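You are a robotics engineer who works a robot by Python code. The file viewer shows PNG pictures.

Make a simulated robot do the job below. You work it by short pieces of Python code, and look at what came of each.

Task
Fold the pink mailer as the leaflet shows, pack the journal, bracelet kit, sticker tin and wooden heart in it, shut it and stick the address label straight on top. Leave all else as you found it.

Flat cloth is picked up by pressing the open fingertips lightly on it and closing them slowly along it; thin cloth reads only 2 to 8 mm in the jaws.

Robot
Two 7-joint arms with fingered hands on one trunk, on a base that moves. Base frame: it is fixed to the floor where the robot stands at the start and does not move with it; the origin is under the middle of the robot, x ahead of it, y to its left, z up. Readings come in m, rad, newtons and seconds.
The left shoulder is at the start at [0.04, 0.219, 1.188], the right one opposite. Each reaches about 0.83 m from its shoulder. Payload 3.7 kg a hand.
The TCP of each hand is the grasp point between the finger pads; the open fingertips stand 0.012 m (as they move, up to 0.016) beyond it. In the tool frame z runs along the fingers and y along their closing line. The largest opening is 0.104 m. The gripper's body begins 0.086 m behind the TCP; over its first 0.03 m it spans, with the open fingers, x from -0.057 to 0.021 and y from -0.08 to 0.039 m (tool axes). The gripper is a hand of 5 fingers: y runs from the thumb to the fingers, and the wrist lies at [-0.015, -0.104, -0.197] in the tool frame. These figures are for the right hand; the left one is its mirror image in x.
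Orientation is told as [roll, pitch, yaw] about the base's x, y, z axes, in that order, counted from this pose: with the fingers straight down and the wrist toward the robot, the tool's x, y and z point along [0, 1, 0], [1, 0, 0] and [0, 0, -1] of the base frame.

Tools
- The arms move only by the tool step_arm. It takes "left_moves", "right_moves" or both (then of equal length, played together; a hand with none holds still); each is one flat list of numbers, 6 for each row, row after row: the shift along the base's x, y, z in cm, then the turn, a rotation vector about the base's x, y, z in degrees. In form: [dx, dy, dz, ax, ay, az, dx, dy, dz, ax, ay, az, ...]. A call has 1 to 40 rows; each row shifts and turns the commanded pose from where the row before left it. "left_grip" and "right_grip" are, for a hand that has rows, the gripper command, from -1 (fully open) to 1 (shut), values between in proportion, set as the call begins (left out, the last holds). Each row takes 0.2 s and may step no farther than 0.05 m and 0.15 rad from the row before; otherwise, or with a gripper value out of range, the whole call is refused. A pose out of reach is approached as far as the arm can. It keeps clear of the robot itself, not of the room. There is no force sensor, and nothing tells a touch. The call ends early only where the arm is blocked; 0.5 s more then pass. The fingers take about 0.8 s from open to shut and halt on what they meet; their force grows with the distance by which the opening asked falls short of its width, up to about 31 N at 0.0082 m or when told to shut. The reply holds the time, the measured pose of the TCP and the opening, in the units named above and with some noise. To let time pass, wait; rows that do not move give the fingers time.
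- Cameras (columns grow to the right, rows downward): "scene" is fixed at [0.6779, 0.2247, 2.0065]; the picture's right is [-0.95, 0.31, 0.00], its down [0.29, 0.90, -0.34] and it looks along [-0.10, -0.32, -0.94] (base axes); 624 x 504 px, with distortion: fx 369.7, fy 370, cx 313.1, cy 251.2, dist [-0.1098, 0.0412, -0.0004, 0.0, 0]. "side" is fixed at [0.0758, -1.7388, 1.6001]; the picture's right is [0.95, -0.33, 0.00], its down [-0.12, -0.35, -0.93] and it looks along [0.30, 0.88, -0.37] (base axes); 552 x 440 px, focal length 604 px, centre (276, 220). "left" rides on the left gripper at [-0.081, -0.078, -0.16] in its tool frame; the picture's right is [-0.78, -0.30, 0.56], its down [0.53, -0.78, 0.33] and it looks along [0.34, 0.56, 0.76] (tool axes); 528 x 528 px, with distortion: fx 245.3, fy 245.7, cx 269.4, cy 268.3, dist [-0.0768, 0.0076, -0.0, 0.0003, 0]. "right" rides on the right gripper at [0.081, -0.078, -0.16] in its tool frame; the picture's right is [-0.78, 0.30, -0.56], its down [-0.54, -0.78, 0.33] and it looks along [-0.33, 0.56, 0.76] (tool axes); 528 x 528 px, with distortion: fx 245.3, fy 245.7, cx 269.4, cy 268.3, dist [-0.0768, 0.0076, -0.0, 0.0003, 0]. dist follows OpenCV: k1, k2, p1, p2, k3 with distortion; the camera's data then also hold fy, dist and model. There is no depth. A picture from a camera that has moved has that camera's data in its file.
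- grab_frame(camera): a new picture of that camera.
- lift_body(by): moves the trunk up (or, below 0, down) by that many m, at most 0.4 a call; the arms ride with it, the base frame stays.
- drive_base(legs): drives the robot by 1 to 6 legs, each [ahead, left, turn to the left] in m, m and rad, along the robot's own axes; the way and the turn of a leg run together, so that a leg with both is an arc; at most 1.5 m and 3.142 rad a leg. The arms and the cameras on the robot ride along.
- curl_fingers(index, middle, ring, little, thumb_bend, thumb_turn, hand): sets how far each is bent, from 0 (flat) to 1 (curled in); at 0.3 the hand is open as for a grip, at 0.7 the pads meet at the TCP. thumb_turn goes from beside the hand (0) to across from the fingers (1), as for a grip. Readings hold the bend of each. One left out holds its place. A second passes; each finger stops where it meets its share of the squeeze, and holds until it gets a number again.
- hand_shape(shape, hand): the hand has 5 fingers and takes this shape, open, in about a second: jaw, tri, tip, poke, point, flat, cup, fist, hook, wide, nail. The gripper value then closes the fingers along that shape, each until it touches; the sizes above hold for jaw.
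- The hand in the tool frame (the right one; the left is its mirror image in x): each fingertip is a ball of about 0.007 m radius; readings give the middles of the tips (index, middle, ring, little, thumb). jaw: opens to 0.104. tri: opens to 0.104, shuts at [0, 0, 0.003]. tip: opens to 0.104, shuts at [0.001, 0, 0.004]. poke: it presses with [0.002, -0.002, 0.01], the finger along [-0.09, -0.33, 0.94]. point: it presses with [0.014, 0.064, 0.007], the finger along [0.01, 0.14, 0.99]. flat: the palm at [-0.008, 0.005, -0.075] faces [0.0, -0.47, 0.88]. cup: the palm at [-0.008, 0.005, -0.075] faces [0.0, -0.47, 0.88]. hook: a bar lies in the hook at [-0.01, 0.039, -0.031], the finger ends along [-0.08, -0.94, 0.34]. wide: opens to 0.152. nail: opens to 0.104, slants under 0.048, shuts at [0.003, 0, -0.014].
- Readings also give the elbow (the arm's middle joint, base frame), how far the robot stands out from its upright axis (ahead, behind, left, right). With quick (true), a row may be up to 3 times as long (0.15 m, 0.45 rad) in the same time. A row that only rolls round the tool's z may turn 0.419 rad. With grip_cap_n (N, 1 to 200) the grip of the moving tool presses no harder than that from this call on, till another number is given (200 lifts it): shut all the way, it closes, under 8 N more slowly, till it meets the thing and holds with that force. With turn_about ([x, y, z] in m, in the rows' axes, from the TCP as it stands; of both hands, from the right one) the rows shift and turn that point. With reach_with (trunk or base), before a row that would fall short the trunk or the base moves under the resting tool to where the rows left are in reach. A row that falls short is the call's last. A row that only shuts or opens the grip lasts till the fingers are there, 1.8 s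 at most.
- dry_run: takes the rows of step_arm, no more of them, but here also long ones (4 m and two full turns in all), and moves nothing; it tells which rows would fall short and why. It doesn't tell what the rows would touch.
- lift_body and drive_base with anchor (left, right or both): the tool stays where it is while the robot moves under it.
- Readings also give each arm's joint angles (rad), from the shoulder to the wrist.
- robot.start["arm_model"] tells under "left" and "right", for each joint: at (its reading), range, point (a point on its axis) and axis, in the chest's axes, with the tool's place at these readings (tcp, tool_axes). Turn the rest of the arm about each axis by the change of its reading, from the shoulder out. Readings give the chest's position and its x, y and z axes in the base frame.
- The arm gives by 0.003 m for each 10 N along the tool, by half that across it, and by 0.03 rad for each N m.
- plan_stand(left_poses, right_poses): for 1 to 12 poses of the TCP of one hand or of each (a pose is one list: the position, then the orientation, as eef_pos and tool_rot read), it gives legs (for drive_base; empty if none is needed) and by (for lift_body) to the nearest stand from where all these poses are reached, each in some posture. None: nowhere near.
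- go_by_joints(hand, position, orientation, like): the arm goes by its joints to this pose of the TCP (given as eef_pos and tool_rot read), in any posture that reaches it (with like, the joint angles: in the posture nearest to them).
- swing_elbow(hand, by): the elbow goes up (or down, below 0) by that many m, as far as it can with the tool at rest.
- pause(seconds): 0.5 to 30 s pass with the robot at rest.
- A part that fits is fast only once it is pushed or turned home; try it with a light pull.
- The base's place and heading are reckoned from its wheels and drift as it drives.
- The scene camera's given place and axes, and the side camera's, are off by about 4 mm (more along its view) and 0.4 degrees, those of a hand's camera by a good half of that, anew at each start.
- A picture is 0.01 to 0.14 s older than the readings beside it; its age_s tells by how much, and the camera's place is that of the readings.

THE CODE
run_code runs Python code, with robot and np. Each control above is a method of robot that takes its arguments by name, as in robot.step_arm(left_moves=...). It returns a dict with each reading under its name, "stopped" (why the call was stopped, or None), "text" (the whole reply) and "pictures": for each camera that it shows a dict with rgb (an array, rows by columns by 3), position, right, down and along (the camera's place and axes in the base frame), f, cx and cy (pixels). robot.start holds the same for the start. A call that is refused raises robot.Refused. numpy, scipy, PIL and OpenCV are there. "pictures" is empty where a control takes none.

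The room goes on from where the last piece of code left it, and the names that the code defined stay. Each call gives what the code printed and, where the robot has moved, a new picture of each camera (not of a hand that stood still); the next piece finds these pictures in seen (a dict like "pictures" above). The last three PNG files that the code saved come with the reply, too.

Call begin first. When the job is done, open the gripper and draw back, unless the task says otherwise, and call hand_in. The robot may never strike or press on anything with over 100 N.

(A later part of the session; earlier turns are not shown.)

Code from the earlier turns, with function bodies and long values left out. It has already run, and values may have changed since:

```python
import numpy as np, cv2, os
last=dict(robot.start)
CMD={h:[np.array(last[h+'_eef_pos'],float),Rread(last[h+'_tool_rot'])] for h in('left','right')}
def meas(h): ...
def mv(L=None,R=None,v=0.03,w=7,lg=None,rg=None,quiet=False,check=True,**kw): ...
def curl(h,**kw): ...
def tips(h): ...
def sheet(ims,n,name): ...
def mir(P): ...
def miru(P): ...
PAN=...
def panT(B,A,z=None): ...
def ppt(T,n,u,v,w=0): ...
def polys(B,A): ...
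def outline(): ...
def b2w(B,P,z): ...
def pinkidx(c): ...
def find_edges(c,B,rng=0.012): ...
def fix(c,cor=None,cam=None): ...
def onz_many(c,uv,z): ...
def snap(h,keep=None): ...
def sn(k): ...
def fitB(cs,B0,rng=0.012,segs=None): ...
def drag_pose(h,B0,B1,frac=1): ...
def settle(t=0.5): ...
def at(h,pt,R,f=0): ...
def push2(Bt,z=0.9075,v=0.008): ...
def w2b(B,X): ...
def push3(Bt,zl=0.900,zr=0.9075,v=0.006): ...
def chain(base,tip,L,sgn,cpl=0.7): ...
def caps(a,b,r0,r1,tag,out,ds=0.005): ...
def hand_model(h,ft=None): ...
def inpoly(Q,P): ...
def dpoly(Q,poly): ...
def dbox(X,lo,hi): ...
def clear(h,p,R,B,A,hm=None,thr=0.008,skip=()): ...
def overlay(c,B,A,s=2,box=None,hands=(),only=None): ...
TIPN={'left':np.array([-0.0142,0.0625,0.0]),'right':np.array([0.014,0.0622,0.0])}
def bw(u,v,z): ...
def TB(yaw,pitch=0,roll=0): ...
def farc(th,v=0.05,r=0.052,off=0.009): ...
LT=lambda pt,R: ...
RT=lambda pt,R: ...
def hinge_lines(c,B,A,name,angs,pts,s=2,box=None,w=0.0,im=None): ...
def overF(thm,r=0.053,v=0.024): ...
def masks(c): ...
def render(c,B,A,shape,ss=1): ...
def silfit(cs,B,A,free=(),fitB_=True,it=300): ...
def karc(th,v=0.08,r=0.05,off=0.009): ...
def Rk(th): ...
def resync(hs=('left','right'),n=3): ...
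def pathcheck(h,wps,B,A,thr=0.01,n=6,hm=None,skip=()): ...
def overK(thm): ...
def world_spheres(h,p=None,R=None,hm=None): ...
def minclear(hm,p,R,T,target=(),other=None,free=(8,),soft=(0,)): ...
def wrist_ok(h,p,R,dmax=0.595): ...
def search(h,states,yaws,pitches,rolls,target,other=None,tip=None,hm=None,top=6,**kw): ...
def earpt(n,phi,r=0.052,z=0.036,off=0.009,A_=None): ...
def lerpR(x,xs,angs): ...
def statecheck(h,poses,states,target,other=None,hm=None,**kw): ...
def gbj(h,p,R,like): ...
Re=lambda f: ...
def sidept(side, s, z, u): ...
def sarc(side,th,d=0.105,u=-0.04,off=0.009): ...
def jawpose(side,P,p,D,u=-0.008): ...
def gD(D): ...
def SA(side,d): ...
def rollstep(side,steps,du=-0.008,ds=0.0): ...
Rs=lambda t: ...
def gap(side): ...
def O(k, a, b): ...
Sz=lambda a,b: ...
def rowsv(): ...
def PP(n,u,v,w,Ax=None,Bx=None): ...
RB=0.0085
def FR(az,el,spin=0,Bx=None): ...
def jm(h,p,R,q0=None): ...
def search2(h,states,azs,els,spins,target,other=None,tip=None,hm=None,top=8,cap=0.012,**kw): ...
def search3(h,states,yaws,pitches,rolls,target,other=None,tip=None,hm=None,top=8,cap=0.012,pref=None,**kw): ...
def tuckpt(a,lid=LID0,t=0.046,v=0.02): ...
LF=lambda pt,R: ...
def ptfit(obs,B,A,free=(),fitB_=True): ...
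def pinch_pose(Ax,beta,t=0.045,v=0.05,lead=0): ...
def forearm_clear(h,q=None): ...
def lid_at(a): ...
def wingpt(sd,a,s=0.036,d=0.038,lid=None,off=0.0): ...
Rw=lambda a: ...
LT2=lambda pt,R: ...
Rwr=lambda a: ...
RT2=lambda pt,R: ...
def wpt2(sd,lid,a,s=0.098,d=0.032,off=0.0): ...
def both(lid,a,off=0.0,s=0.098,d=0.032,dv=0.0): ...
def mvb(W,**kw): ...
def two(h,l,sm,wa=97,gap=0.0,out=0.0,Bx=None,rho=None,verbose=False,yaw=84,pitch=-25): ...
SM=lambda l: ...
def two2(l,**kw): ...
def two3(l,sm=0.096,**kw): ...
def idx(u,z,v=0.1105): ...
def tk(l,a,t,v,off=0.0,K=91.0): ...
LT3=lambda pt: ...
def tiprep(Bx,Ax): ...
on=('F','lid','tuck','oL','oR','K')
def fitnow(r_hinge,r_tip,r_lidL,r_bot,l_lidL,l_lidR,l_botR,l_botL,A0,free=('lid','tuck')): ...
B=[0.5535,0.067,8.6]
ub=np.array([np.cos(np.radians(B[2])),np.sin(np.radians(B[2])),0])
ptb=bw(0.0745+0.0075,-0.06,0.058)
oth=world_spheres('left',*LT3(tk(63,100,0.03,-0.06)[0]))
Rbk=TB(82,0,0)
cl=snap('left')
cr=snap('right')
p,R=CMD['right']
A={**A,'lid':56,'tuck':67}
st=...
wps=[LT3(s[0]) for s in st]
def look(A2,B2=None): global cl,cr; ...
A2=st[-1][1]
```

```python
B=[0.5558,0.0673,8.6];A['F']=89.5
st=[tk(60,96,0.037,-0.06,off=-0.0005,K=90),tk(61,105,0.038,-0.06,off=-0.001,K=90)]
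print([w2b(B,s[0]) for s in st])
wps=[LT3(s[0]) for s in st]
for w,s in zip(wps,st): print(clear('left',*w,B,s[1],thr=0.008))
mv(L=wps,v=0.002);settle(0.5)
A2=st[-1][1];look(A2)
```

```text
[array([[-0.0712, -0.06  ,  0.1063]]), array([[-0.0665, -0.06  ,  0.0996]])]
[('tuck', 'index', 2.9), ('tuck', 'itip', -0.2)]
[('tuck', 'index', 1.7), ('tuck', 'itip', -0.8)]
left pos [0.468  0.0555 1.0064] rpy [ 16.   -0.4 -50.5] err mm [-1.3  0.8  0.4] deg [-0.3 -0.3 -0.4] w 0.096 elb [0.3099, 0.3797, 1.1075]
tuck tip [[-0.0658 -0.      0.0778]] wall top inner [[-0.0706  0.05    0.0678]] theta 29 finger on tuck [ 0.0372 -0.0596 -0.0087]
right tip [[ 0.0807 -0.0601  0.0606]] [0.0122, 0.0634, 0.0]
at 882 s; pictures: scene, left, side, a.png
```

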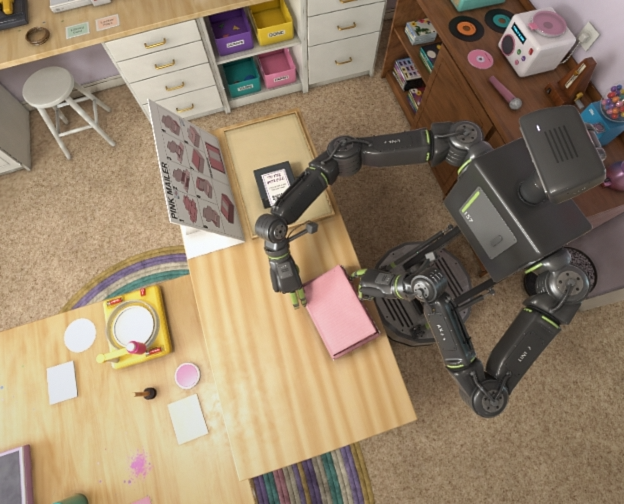

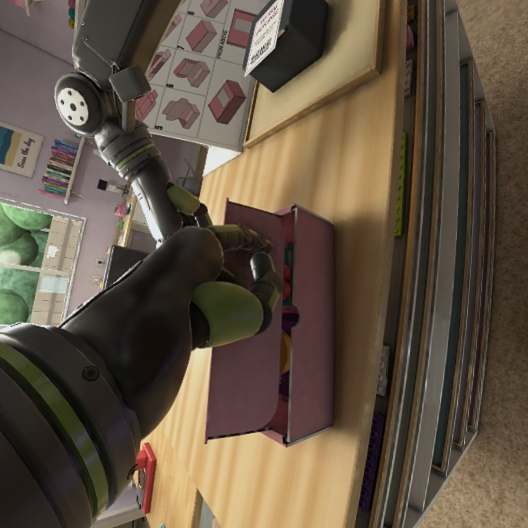

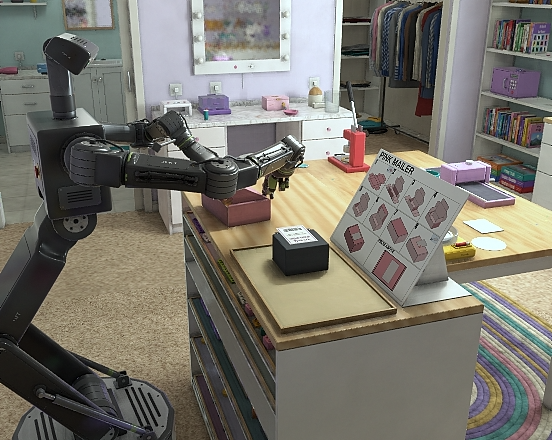

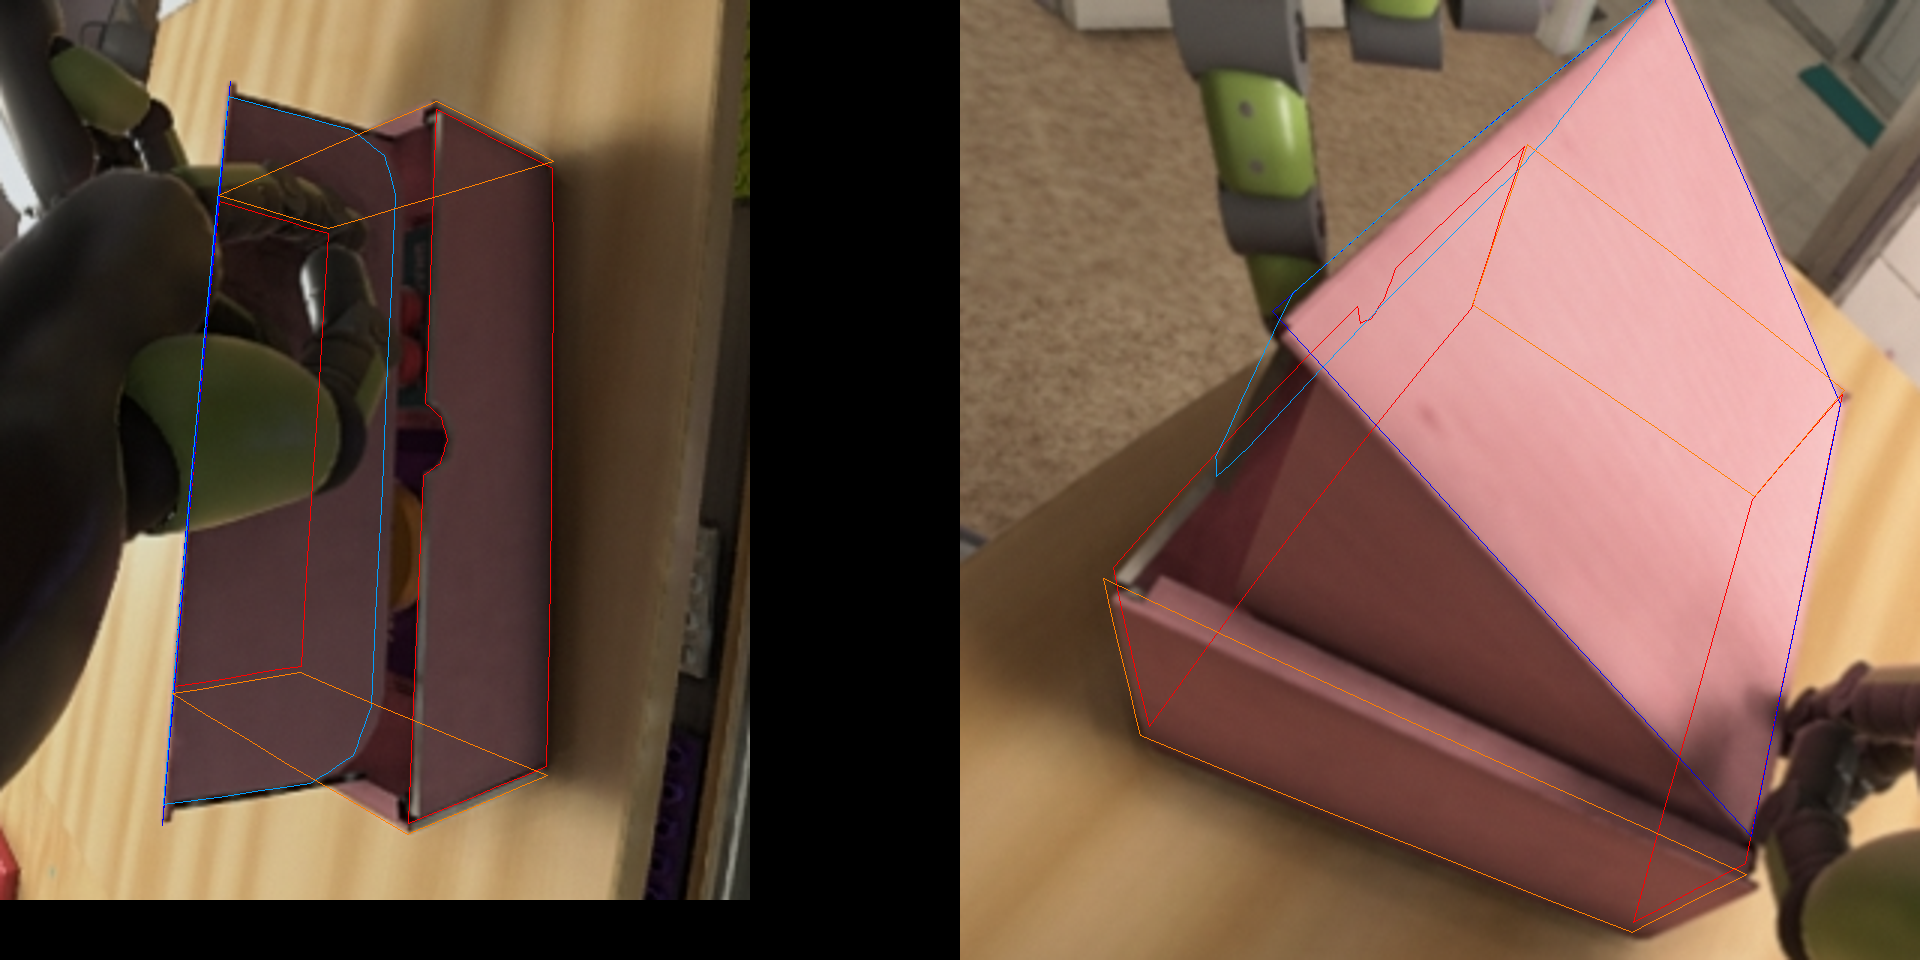

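```python
st=[tk(62,109,0.038,-0.06,off=-0.001,K=90),tk(65.5,109,0.038,-0.06,off=-0.001,K=90)]
print([w2b(B,s[0]) for s in st])
wps=[LT3(s[0]) for s in st]
for w,s in zip(wps,st): print(clear('left',*w,B,s[1],thr=0.008))
mv(L=wps,v=0.002);settle(0.5)
A2=st[-1][1];look(A2)
```

```text
[array([[-0.0646, -0.06  ,  0.0962]]), array([[-0.0661, -0.06  ,  0.0878]])]
[('tuck', 'index', 1.1), ('tuck', 'itip', -1.0)]
[('tuck', 'index', 0.9), ('tuck', 'itip', -1.0)]
left pos [0.4686 0.0549 0.9957] rpy [ 16.2  -0.3 -50.4] err mm [-1.1  0.1  1.4] deg [-0.2 -0.3 -0.3] w 0.096 elb [0.3088, 0.3847, 1.0975]
tuck tip [[-0.0621 -0.      0.0664]] wall top inner [[-0.0706  0.05    0.0678]] theta 24.5 finger on tuck [ 0.0359 -0.0596 -0.0086]
right tip [[ 0.0811 -0.0602  0.0608]] [0.0122, 0.0634, 0.0]
at 884 s; pictures: scene, left, side, a.png
```

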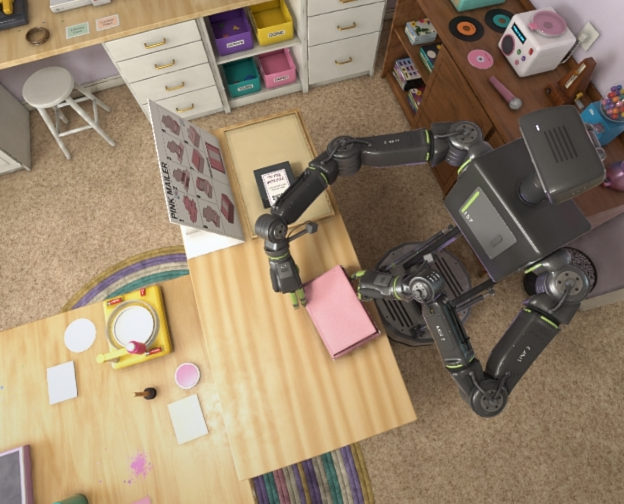

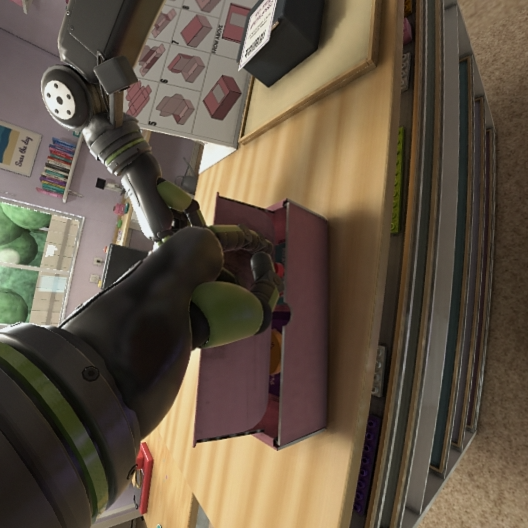

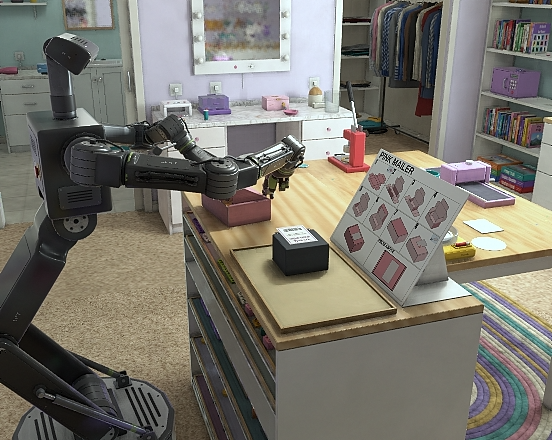

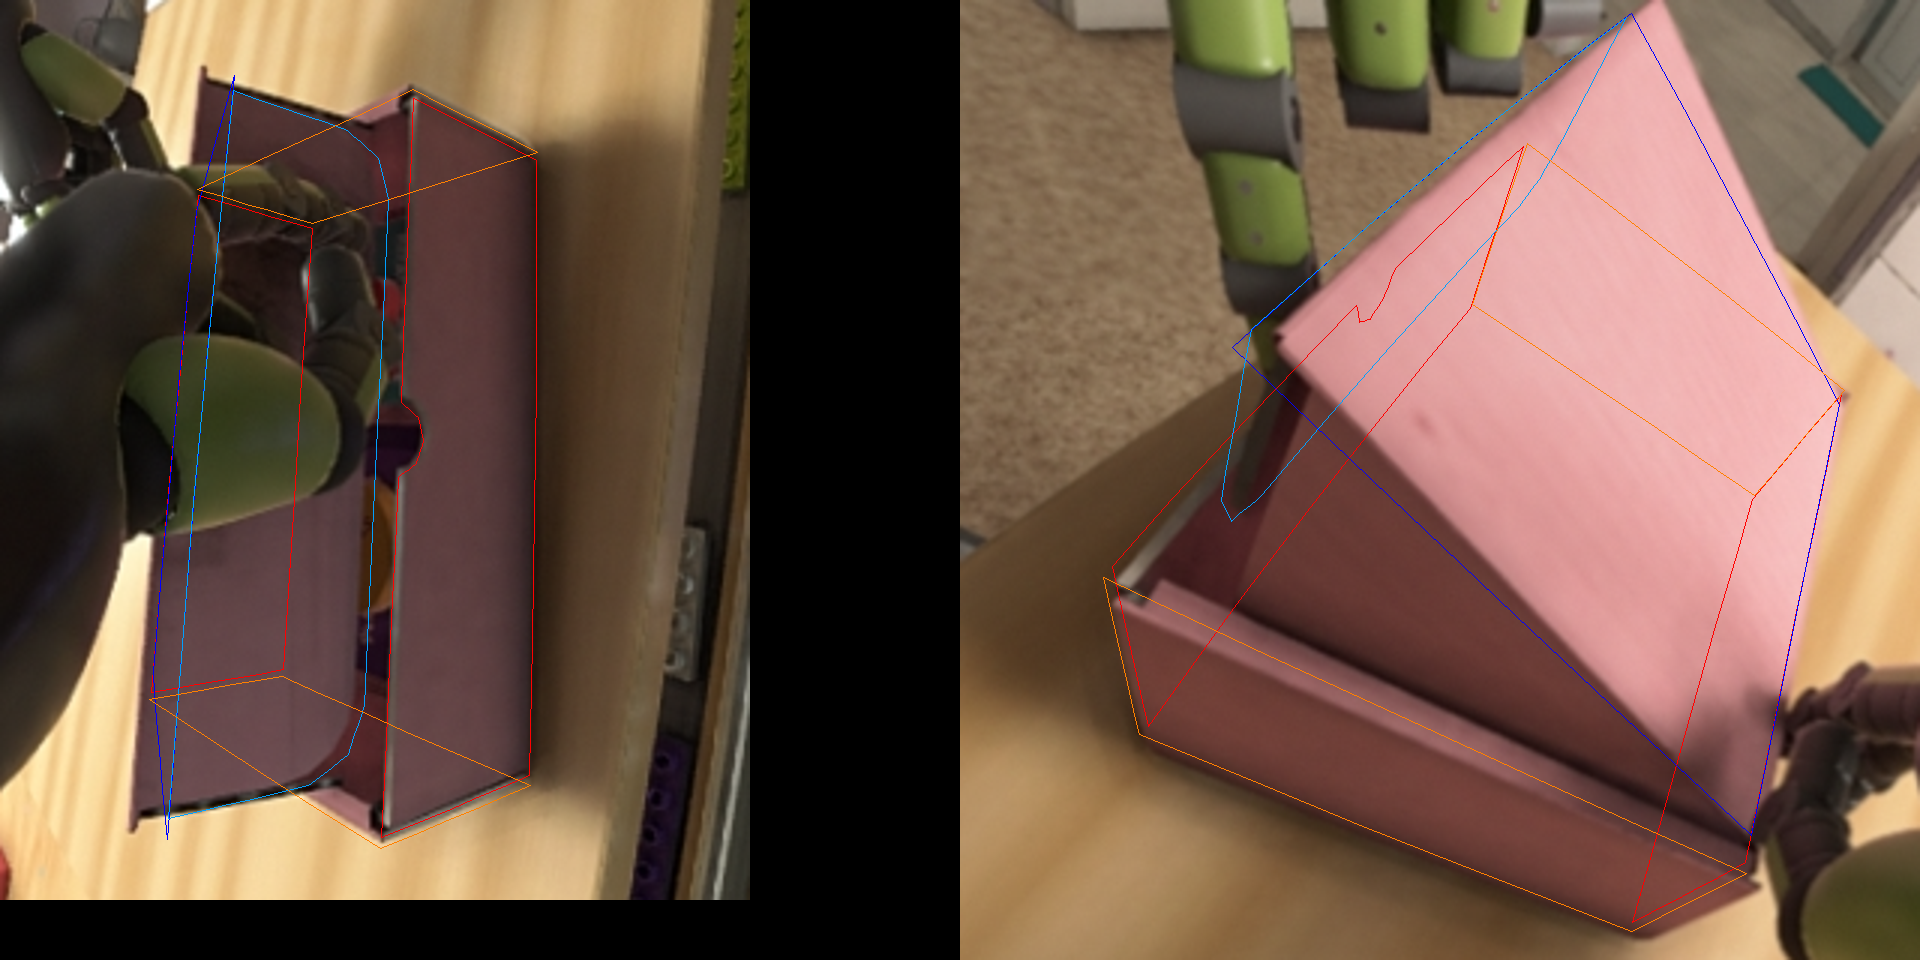

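```python
fr=lambda q:((q[0]-960)/3-.5,q[1]/3-.5);fl=lambda q:(q[0]/3+149.5,q[1]/3+169.5)
obs=[(cr,'lid',0.279,-0.102,*fr((1279,338))),(cr,'tuck',0.339,-0.082,*fr((1240,510))),(cl,'lid',0.279,0.102,*fl((133,830))),(cl,'lid',0.279,-0.102,*fl((203,68)))]
Bx,Ax=ptfit(obs,B,A2,free=('lid','tuck'),fitB_=False);tiprep(Bx,Ax)
sheet([overlay(cl,Bx,Ax,3,(150,170,400,470),only=on),overlay(cr,Bx,Ax,3,(0,0,320,320),only=on)],2,'a.png')
print('hinge',w2b(B,PP('lid',0.1405,-0.06,0,Ax)),'K top outer',w2b(B,PP('K',0.1395,-0.06,-0.0015,Ax)),'lid d=.03 ball',w2b(B,PP('lid',0.17,-0.06,-RB,Ax)))
print(w2b(B,CMD['right'][0]+CMD['right'][1]@TIPN['right']),w2b(B,tips('right')[0]),w2b(B,CMD['left'][0]+CMD['left'][1]@TIPN['left']),w2b(B,tips('left')[0]))
```

```text
pt [0.5558 0.0673 8.6   ] {'lid': 61.6, 'tuck': 106.9} res [ -4.6  -5.1   0.9 -10.3  -0.    3.2   1.1   1.1]
tuck tip [[-0.064  -0.      0.0758]] wall top inner [[-0.0706  0.05    0.0678]] theta 28.37406683786257 finger on tuck [ 0.0457 -0.0596 -0.0073]
hinge [[ 0.0711 -0.06    0.0675]] K top outer [[ 0.073  -0.06    0.0668]] lid d=.03 ball [[ 0.0491 -0.06    0.089 ]]
[[ 0.0777 -0.06    0.057 ]] [[ 0.0811 -0.0602  0.0608]] [[-0.0661 -0.06    0.0878]] [[-0.067  -0.0596  0.09  ]]
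at 884 s; pictures: a.png
```

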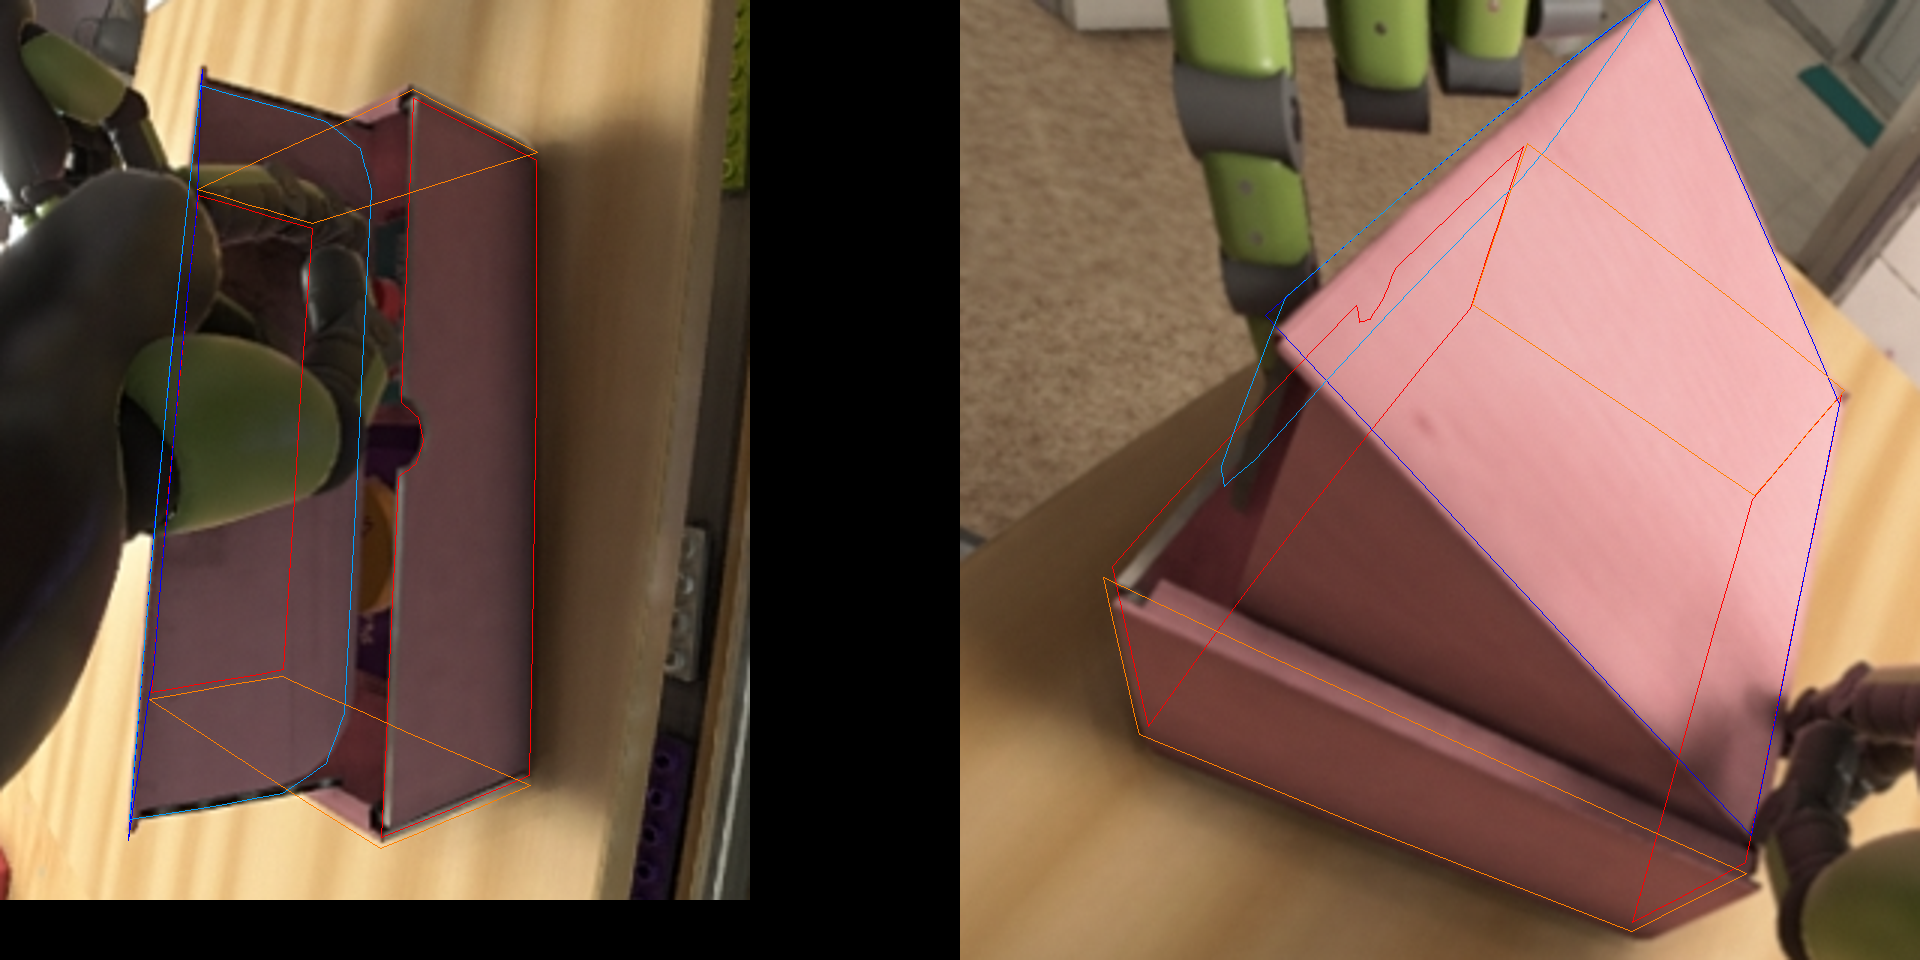

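```python
A=dict(Ax)
curl('right',middle=0.15)
HU,HZ=0.0725,0.068;bz=-0.003
def arc(phi,pen): r=0.0085-pen;return bw(HU+r*np.cos(np.radians(phi)),-0.06,HZ+r*np.sin(np.radians(phi))+bz)
def onlid(th,d,pen,v=-0.06):
    t=np.radians(th);r=0.0085-pen;return bw(HU-d*np.cos(t)+r*np.sin(t),v,HZ+d*np.sin(t)+r*np.cos(t)+bz)
pts=[arc(0,0.0032),arc(30,0.003),arc(62,0.003),onlid(28,0.01,0.003),onlid(26.5,0.022,0.003)]
print([w2b(B,p) for p in pts])
mv(R=[RT(p,Rbk) for p in pts],v=0.002);settle(0.5)
A2={**A,'lid':63.5,'tuck':108};look(A2)
```

```text
[array([[ 0.0778, -0.06  ,  0.065 ]]), array([[ 0.0773, -0.06  ,  0.0677]]), array([[ 0.0751, -0.06  ,  0.0699]]), array([[ 0.0663, -0.06  ,  0.0746]]), array([[ 0.0553, -0.06  ,  0.0797]])]
right pos [ 0.6344 -0.0478  0.9845] rpy [-0.1 -0.9 90. ] err mm [ 0.3 -2.   2.3] deg [ 0.9 -0.1 -0.6] w 0.0287 elb [0.4136, -0.3265, 1.1501]
tuck tip [[-0.0631 -0.      0.0712]] wall top inner [[-0.0706  0.05    0.0678]] theta 26.5 finger on tuck [ 0.0409 -0.0595 -0.008 ]
right tip [[ 0.0585 -0.0614  0.0841]] [0.0115, 0.0632, -0.0012]
at 890 s; pictures: scene, right, side, a.png
```

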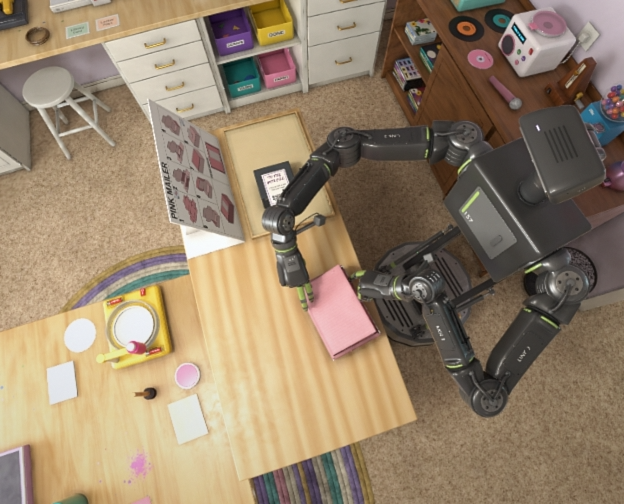

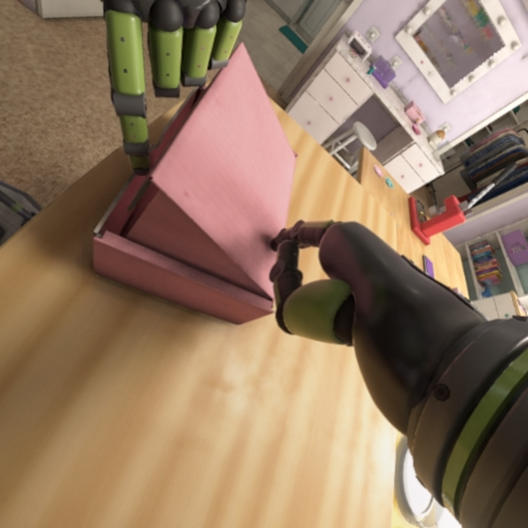

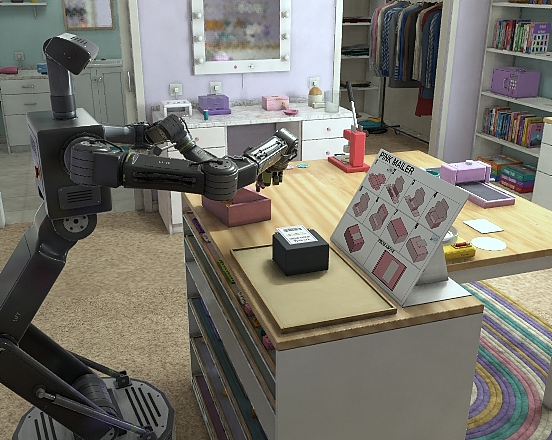

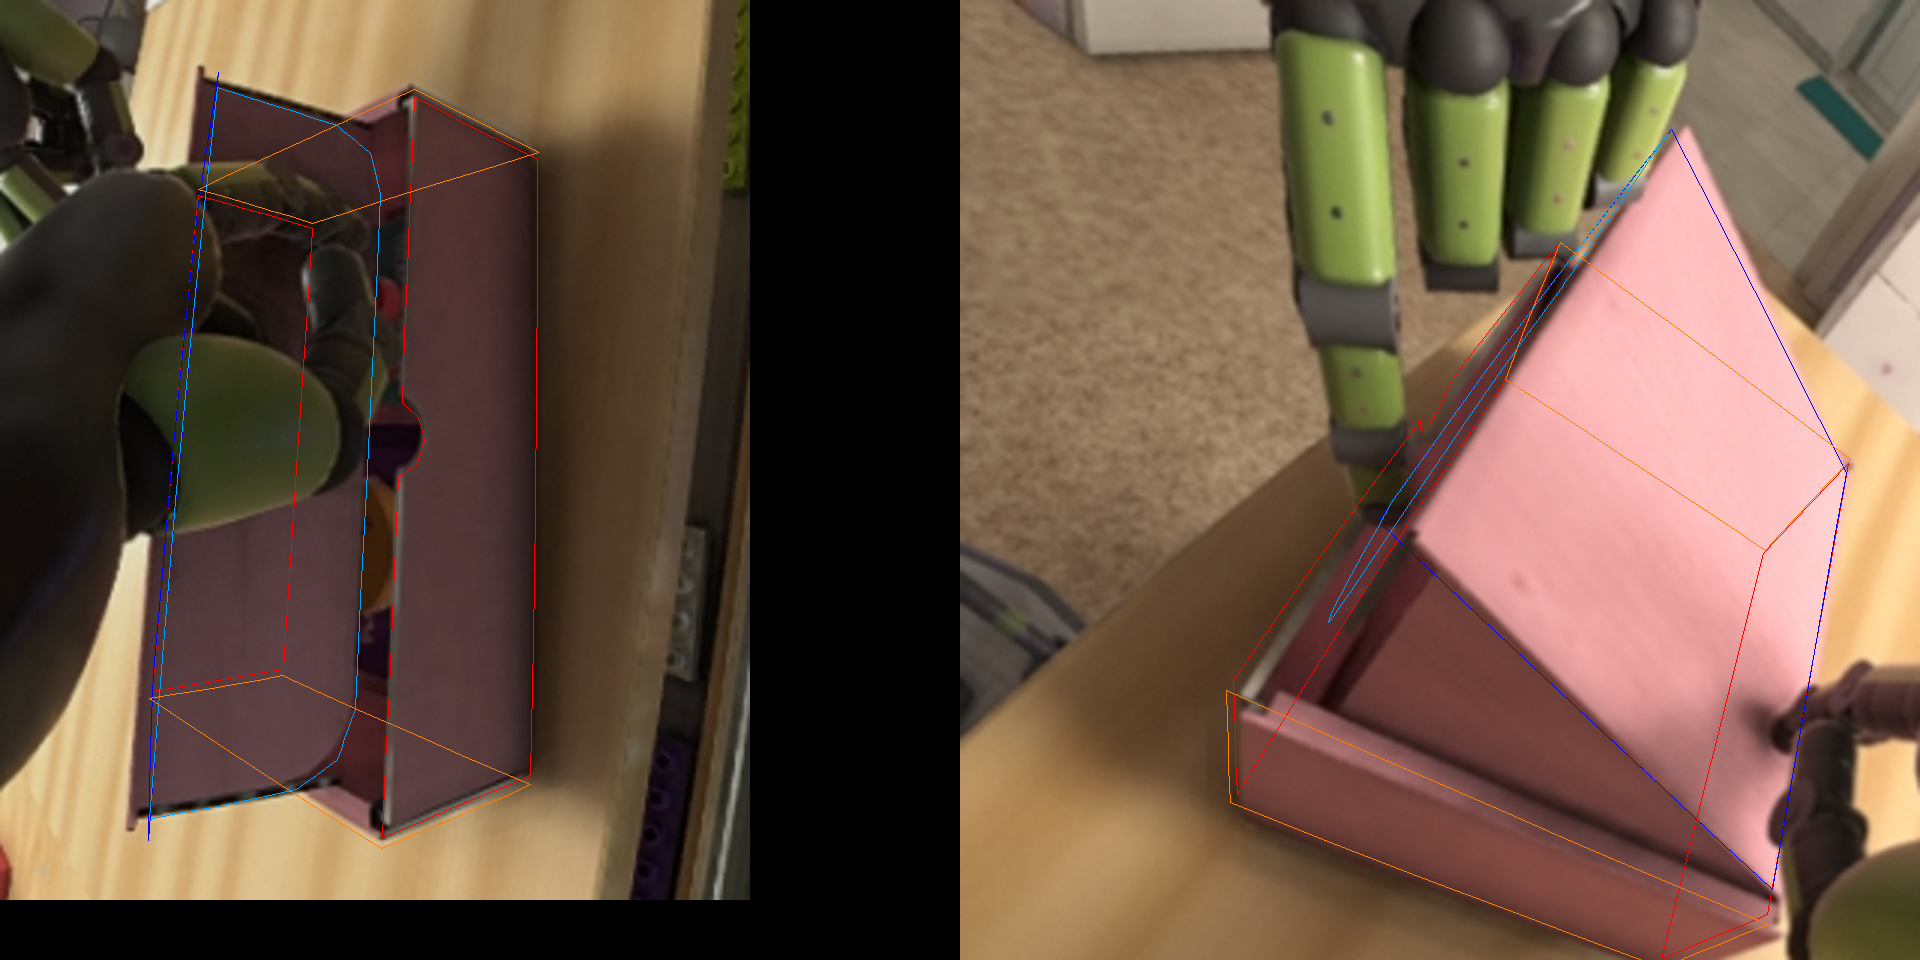

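```python
pts=[onlid(24.5,0.033,0.003),onlid(21.5,0.042,0.003)]
pl,Rl=CMD['left']
mv(R=[RT(p,Rbk) for p in pts],L=[(pl-0.0005*ub,Rl),(pl-0.0015*ub,Rl)],v=0.002);settle(0.5)
A2={**A,'lid':67.5,'tuck':108};look(A2)
```

```text
left pos [0.4672 0.0548 0.9943] rpy [ 16.2  -0.1 -50.2] err mm [-1.   0.3  0. ] deg [ 0.1 -0.2 -0.2] w 0.096 elb [0.3054, 0.3834, 1.0967]
right pos [ 0.6155 -0.0508  0.9918] rpy [-0.  -1.1 89.7] err mm [ 1.  -2.   3.8] deg [ 1.1  0.  -0.9] w 0.0294 elb [0.4079, -0.3462, 1.1483]
tuck tip [[-0.063  -0.      0.0618]] wall top inner [[-0.0706  0.05    0.0678]] theta 22.5 finger on tuck [ 0.0331 -0.0593 -0.0092]
right tip [[ 0.041  -0.0598  0.0915]] [0.0105, 0.0651, -0.0009]
at 894 s; pictures: scene, right, side, a.png
```

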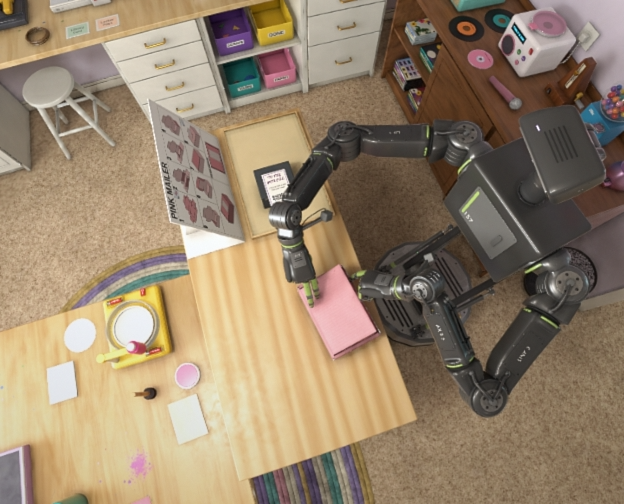

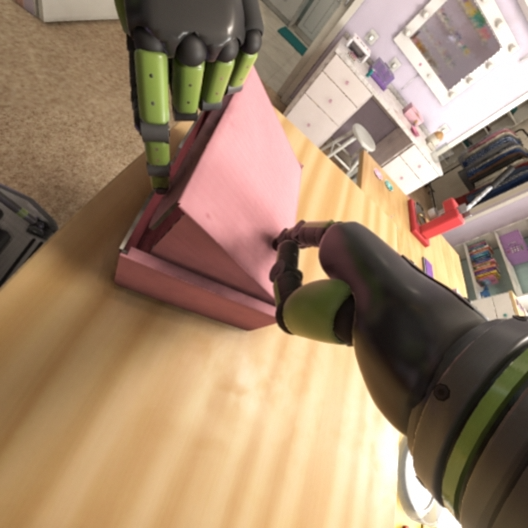

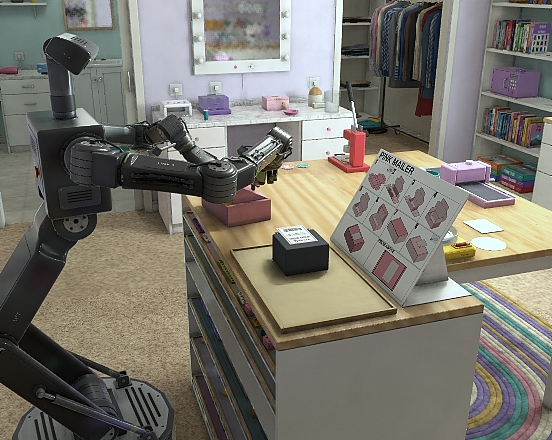

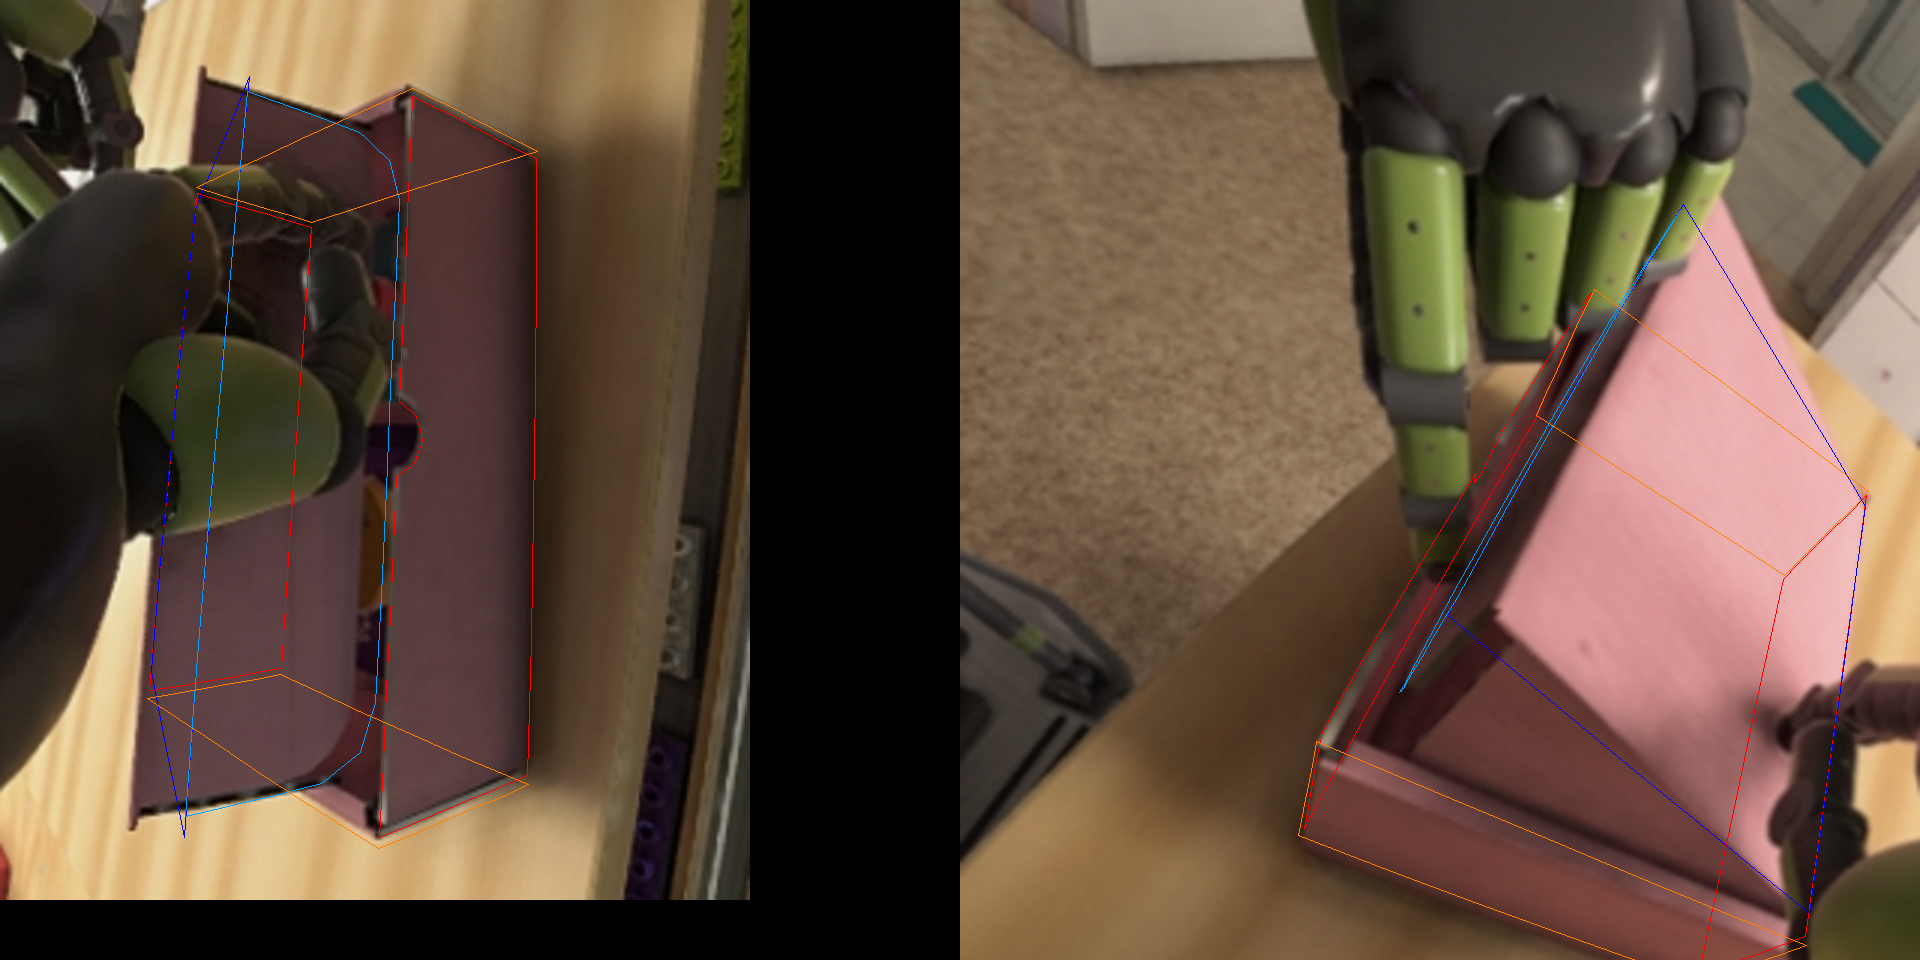

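```python
A2={**A,'lid':62,'tuck':107}
cs=snap('scene');cd=snap('side')
def bright(c,g=0.6):
    o=dict(c);o['rgb']=(255*(np.asarray(c['rgb'])/255.)**g).astype(np.uint8);return o
im1=overlay(bright(cr),None,A2,5,(100,150,290,340));im2=overlay(bright(cr),B,A2,5,(100,150,290,340),only=('wR','tuck','iR','F'))
sheet([im1,im2],2,'a.png')
im1=overlay(bright(cl),None,A2,3.3,(170,170,350,470));im2=overlay(bright(cl),B,A2,3.3,(170,170,350,470),only=('wR','wL','tuck','iR','iL','F'))
sheet([im1,im2],2,'b.png')
im1=overlay(cs,None,A2,8,(290,255,400,370));im2=overlay(cs,B,A2,8,(290,255,400,370),only=('wR','wL','tuck','iR','iL','F','lid'))
sheet([im1,im2],2,'c.png')
print(PAN['wR'][3],PAN['tuck'][3]);print([w2b(B,t) for t in tips('left')]);print(clear('left',*meas('left'),B,A2,thr=0.012))
print(w2b(B,np.array([PP('wR',u,v,0,A2) for u,v in PAN['wR'][3]])))
```

```text
[(0.143, -0.102), (0.146, -0.116), (0.154, -0.129), (0.168, -0.142), (0.184, -0.152), (0.201, -0.16), (0.25, -0.16), (0.272, -0.102)] [(0.279, -0.097), (0.32, -0.097), (0.333, -0.091), (0.338, -0.078), (0.338, 0.078), (0.333, 0.091), (0.32, 0.097), (0.279, 0.097)]
[array([[-0.0687, -0.0593,  0.0882]]), array([[-0.098 ,  0.0036,  0.1491]]), array([[-0.0904,  0.0122,  0.1592]]), array([[-0.0802,  0.0187,  0.1658]]), array([[-0.0936, -0.0362,  0.1126]])]
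[('lid', 'little', 11.9), ('tuck', 'index', 2.8), ('tuck', 'little', 11.9), ('tuck', 'itip', 0.5)]
[[ 0.0689 -0.102   0.0687]
 [ 0.0596 -0.1025  0.0578]
 [ 0.0465 -0.1029  0.05  ]
 [ 0.028  -0.1034  0.0451]
 [ 0.0092 -0.1037  0.0438]
 [-0.0096 -0.104   0.0448]
 [-0.0528 -0.104   0.0678]
 [-0.045  -0.102   0.1293]]
at 894 s; pictures: a.png, b.png, c.png
```

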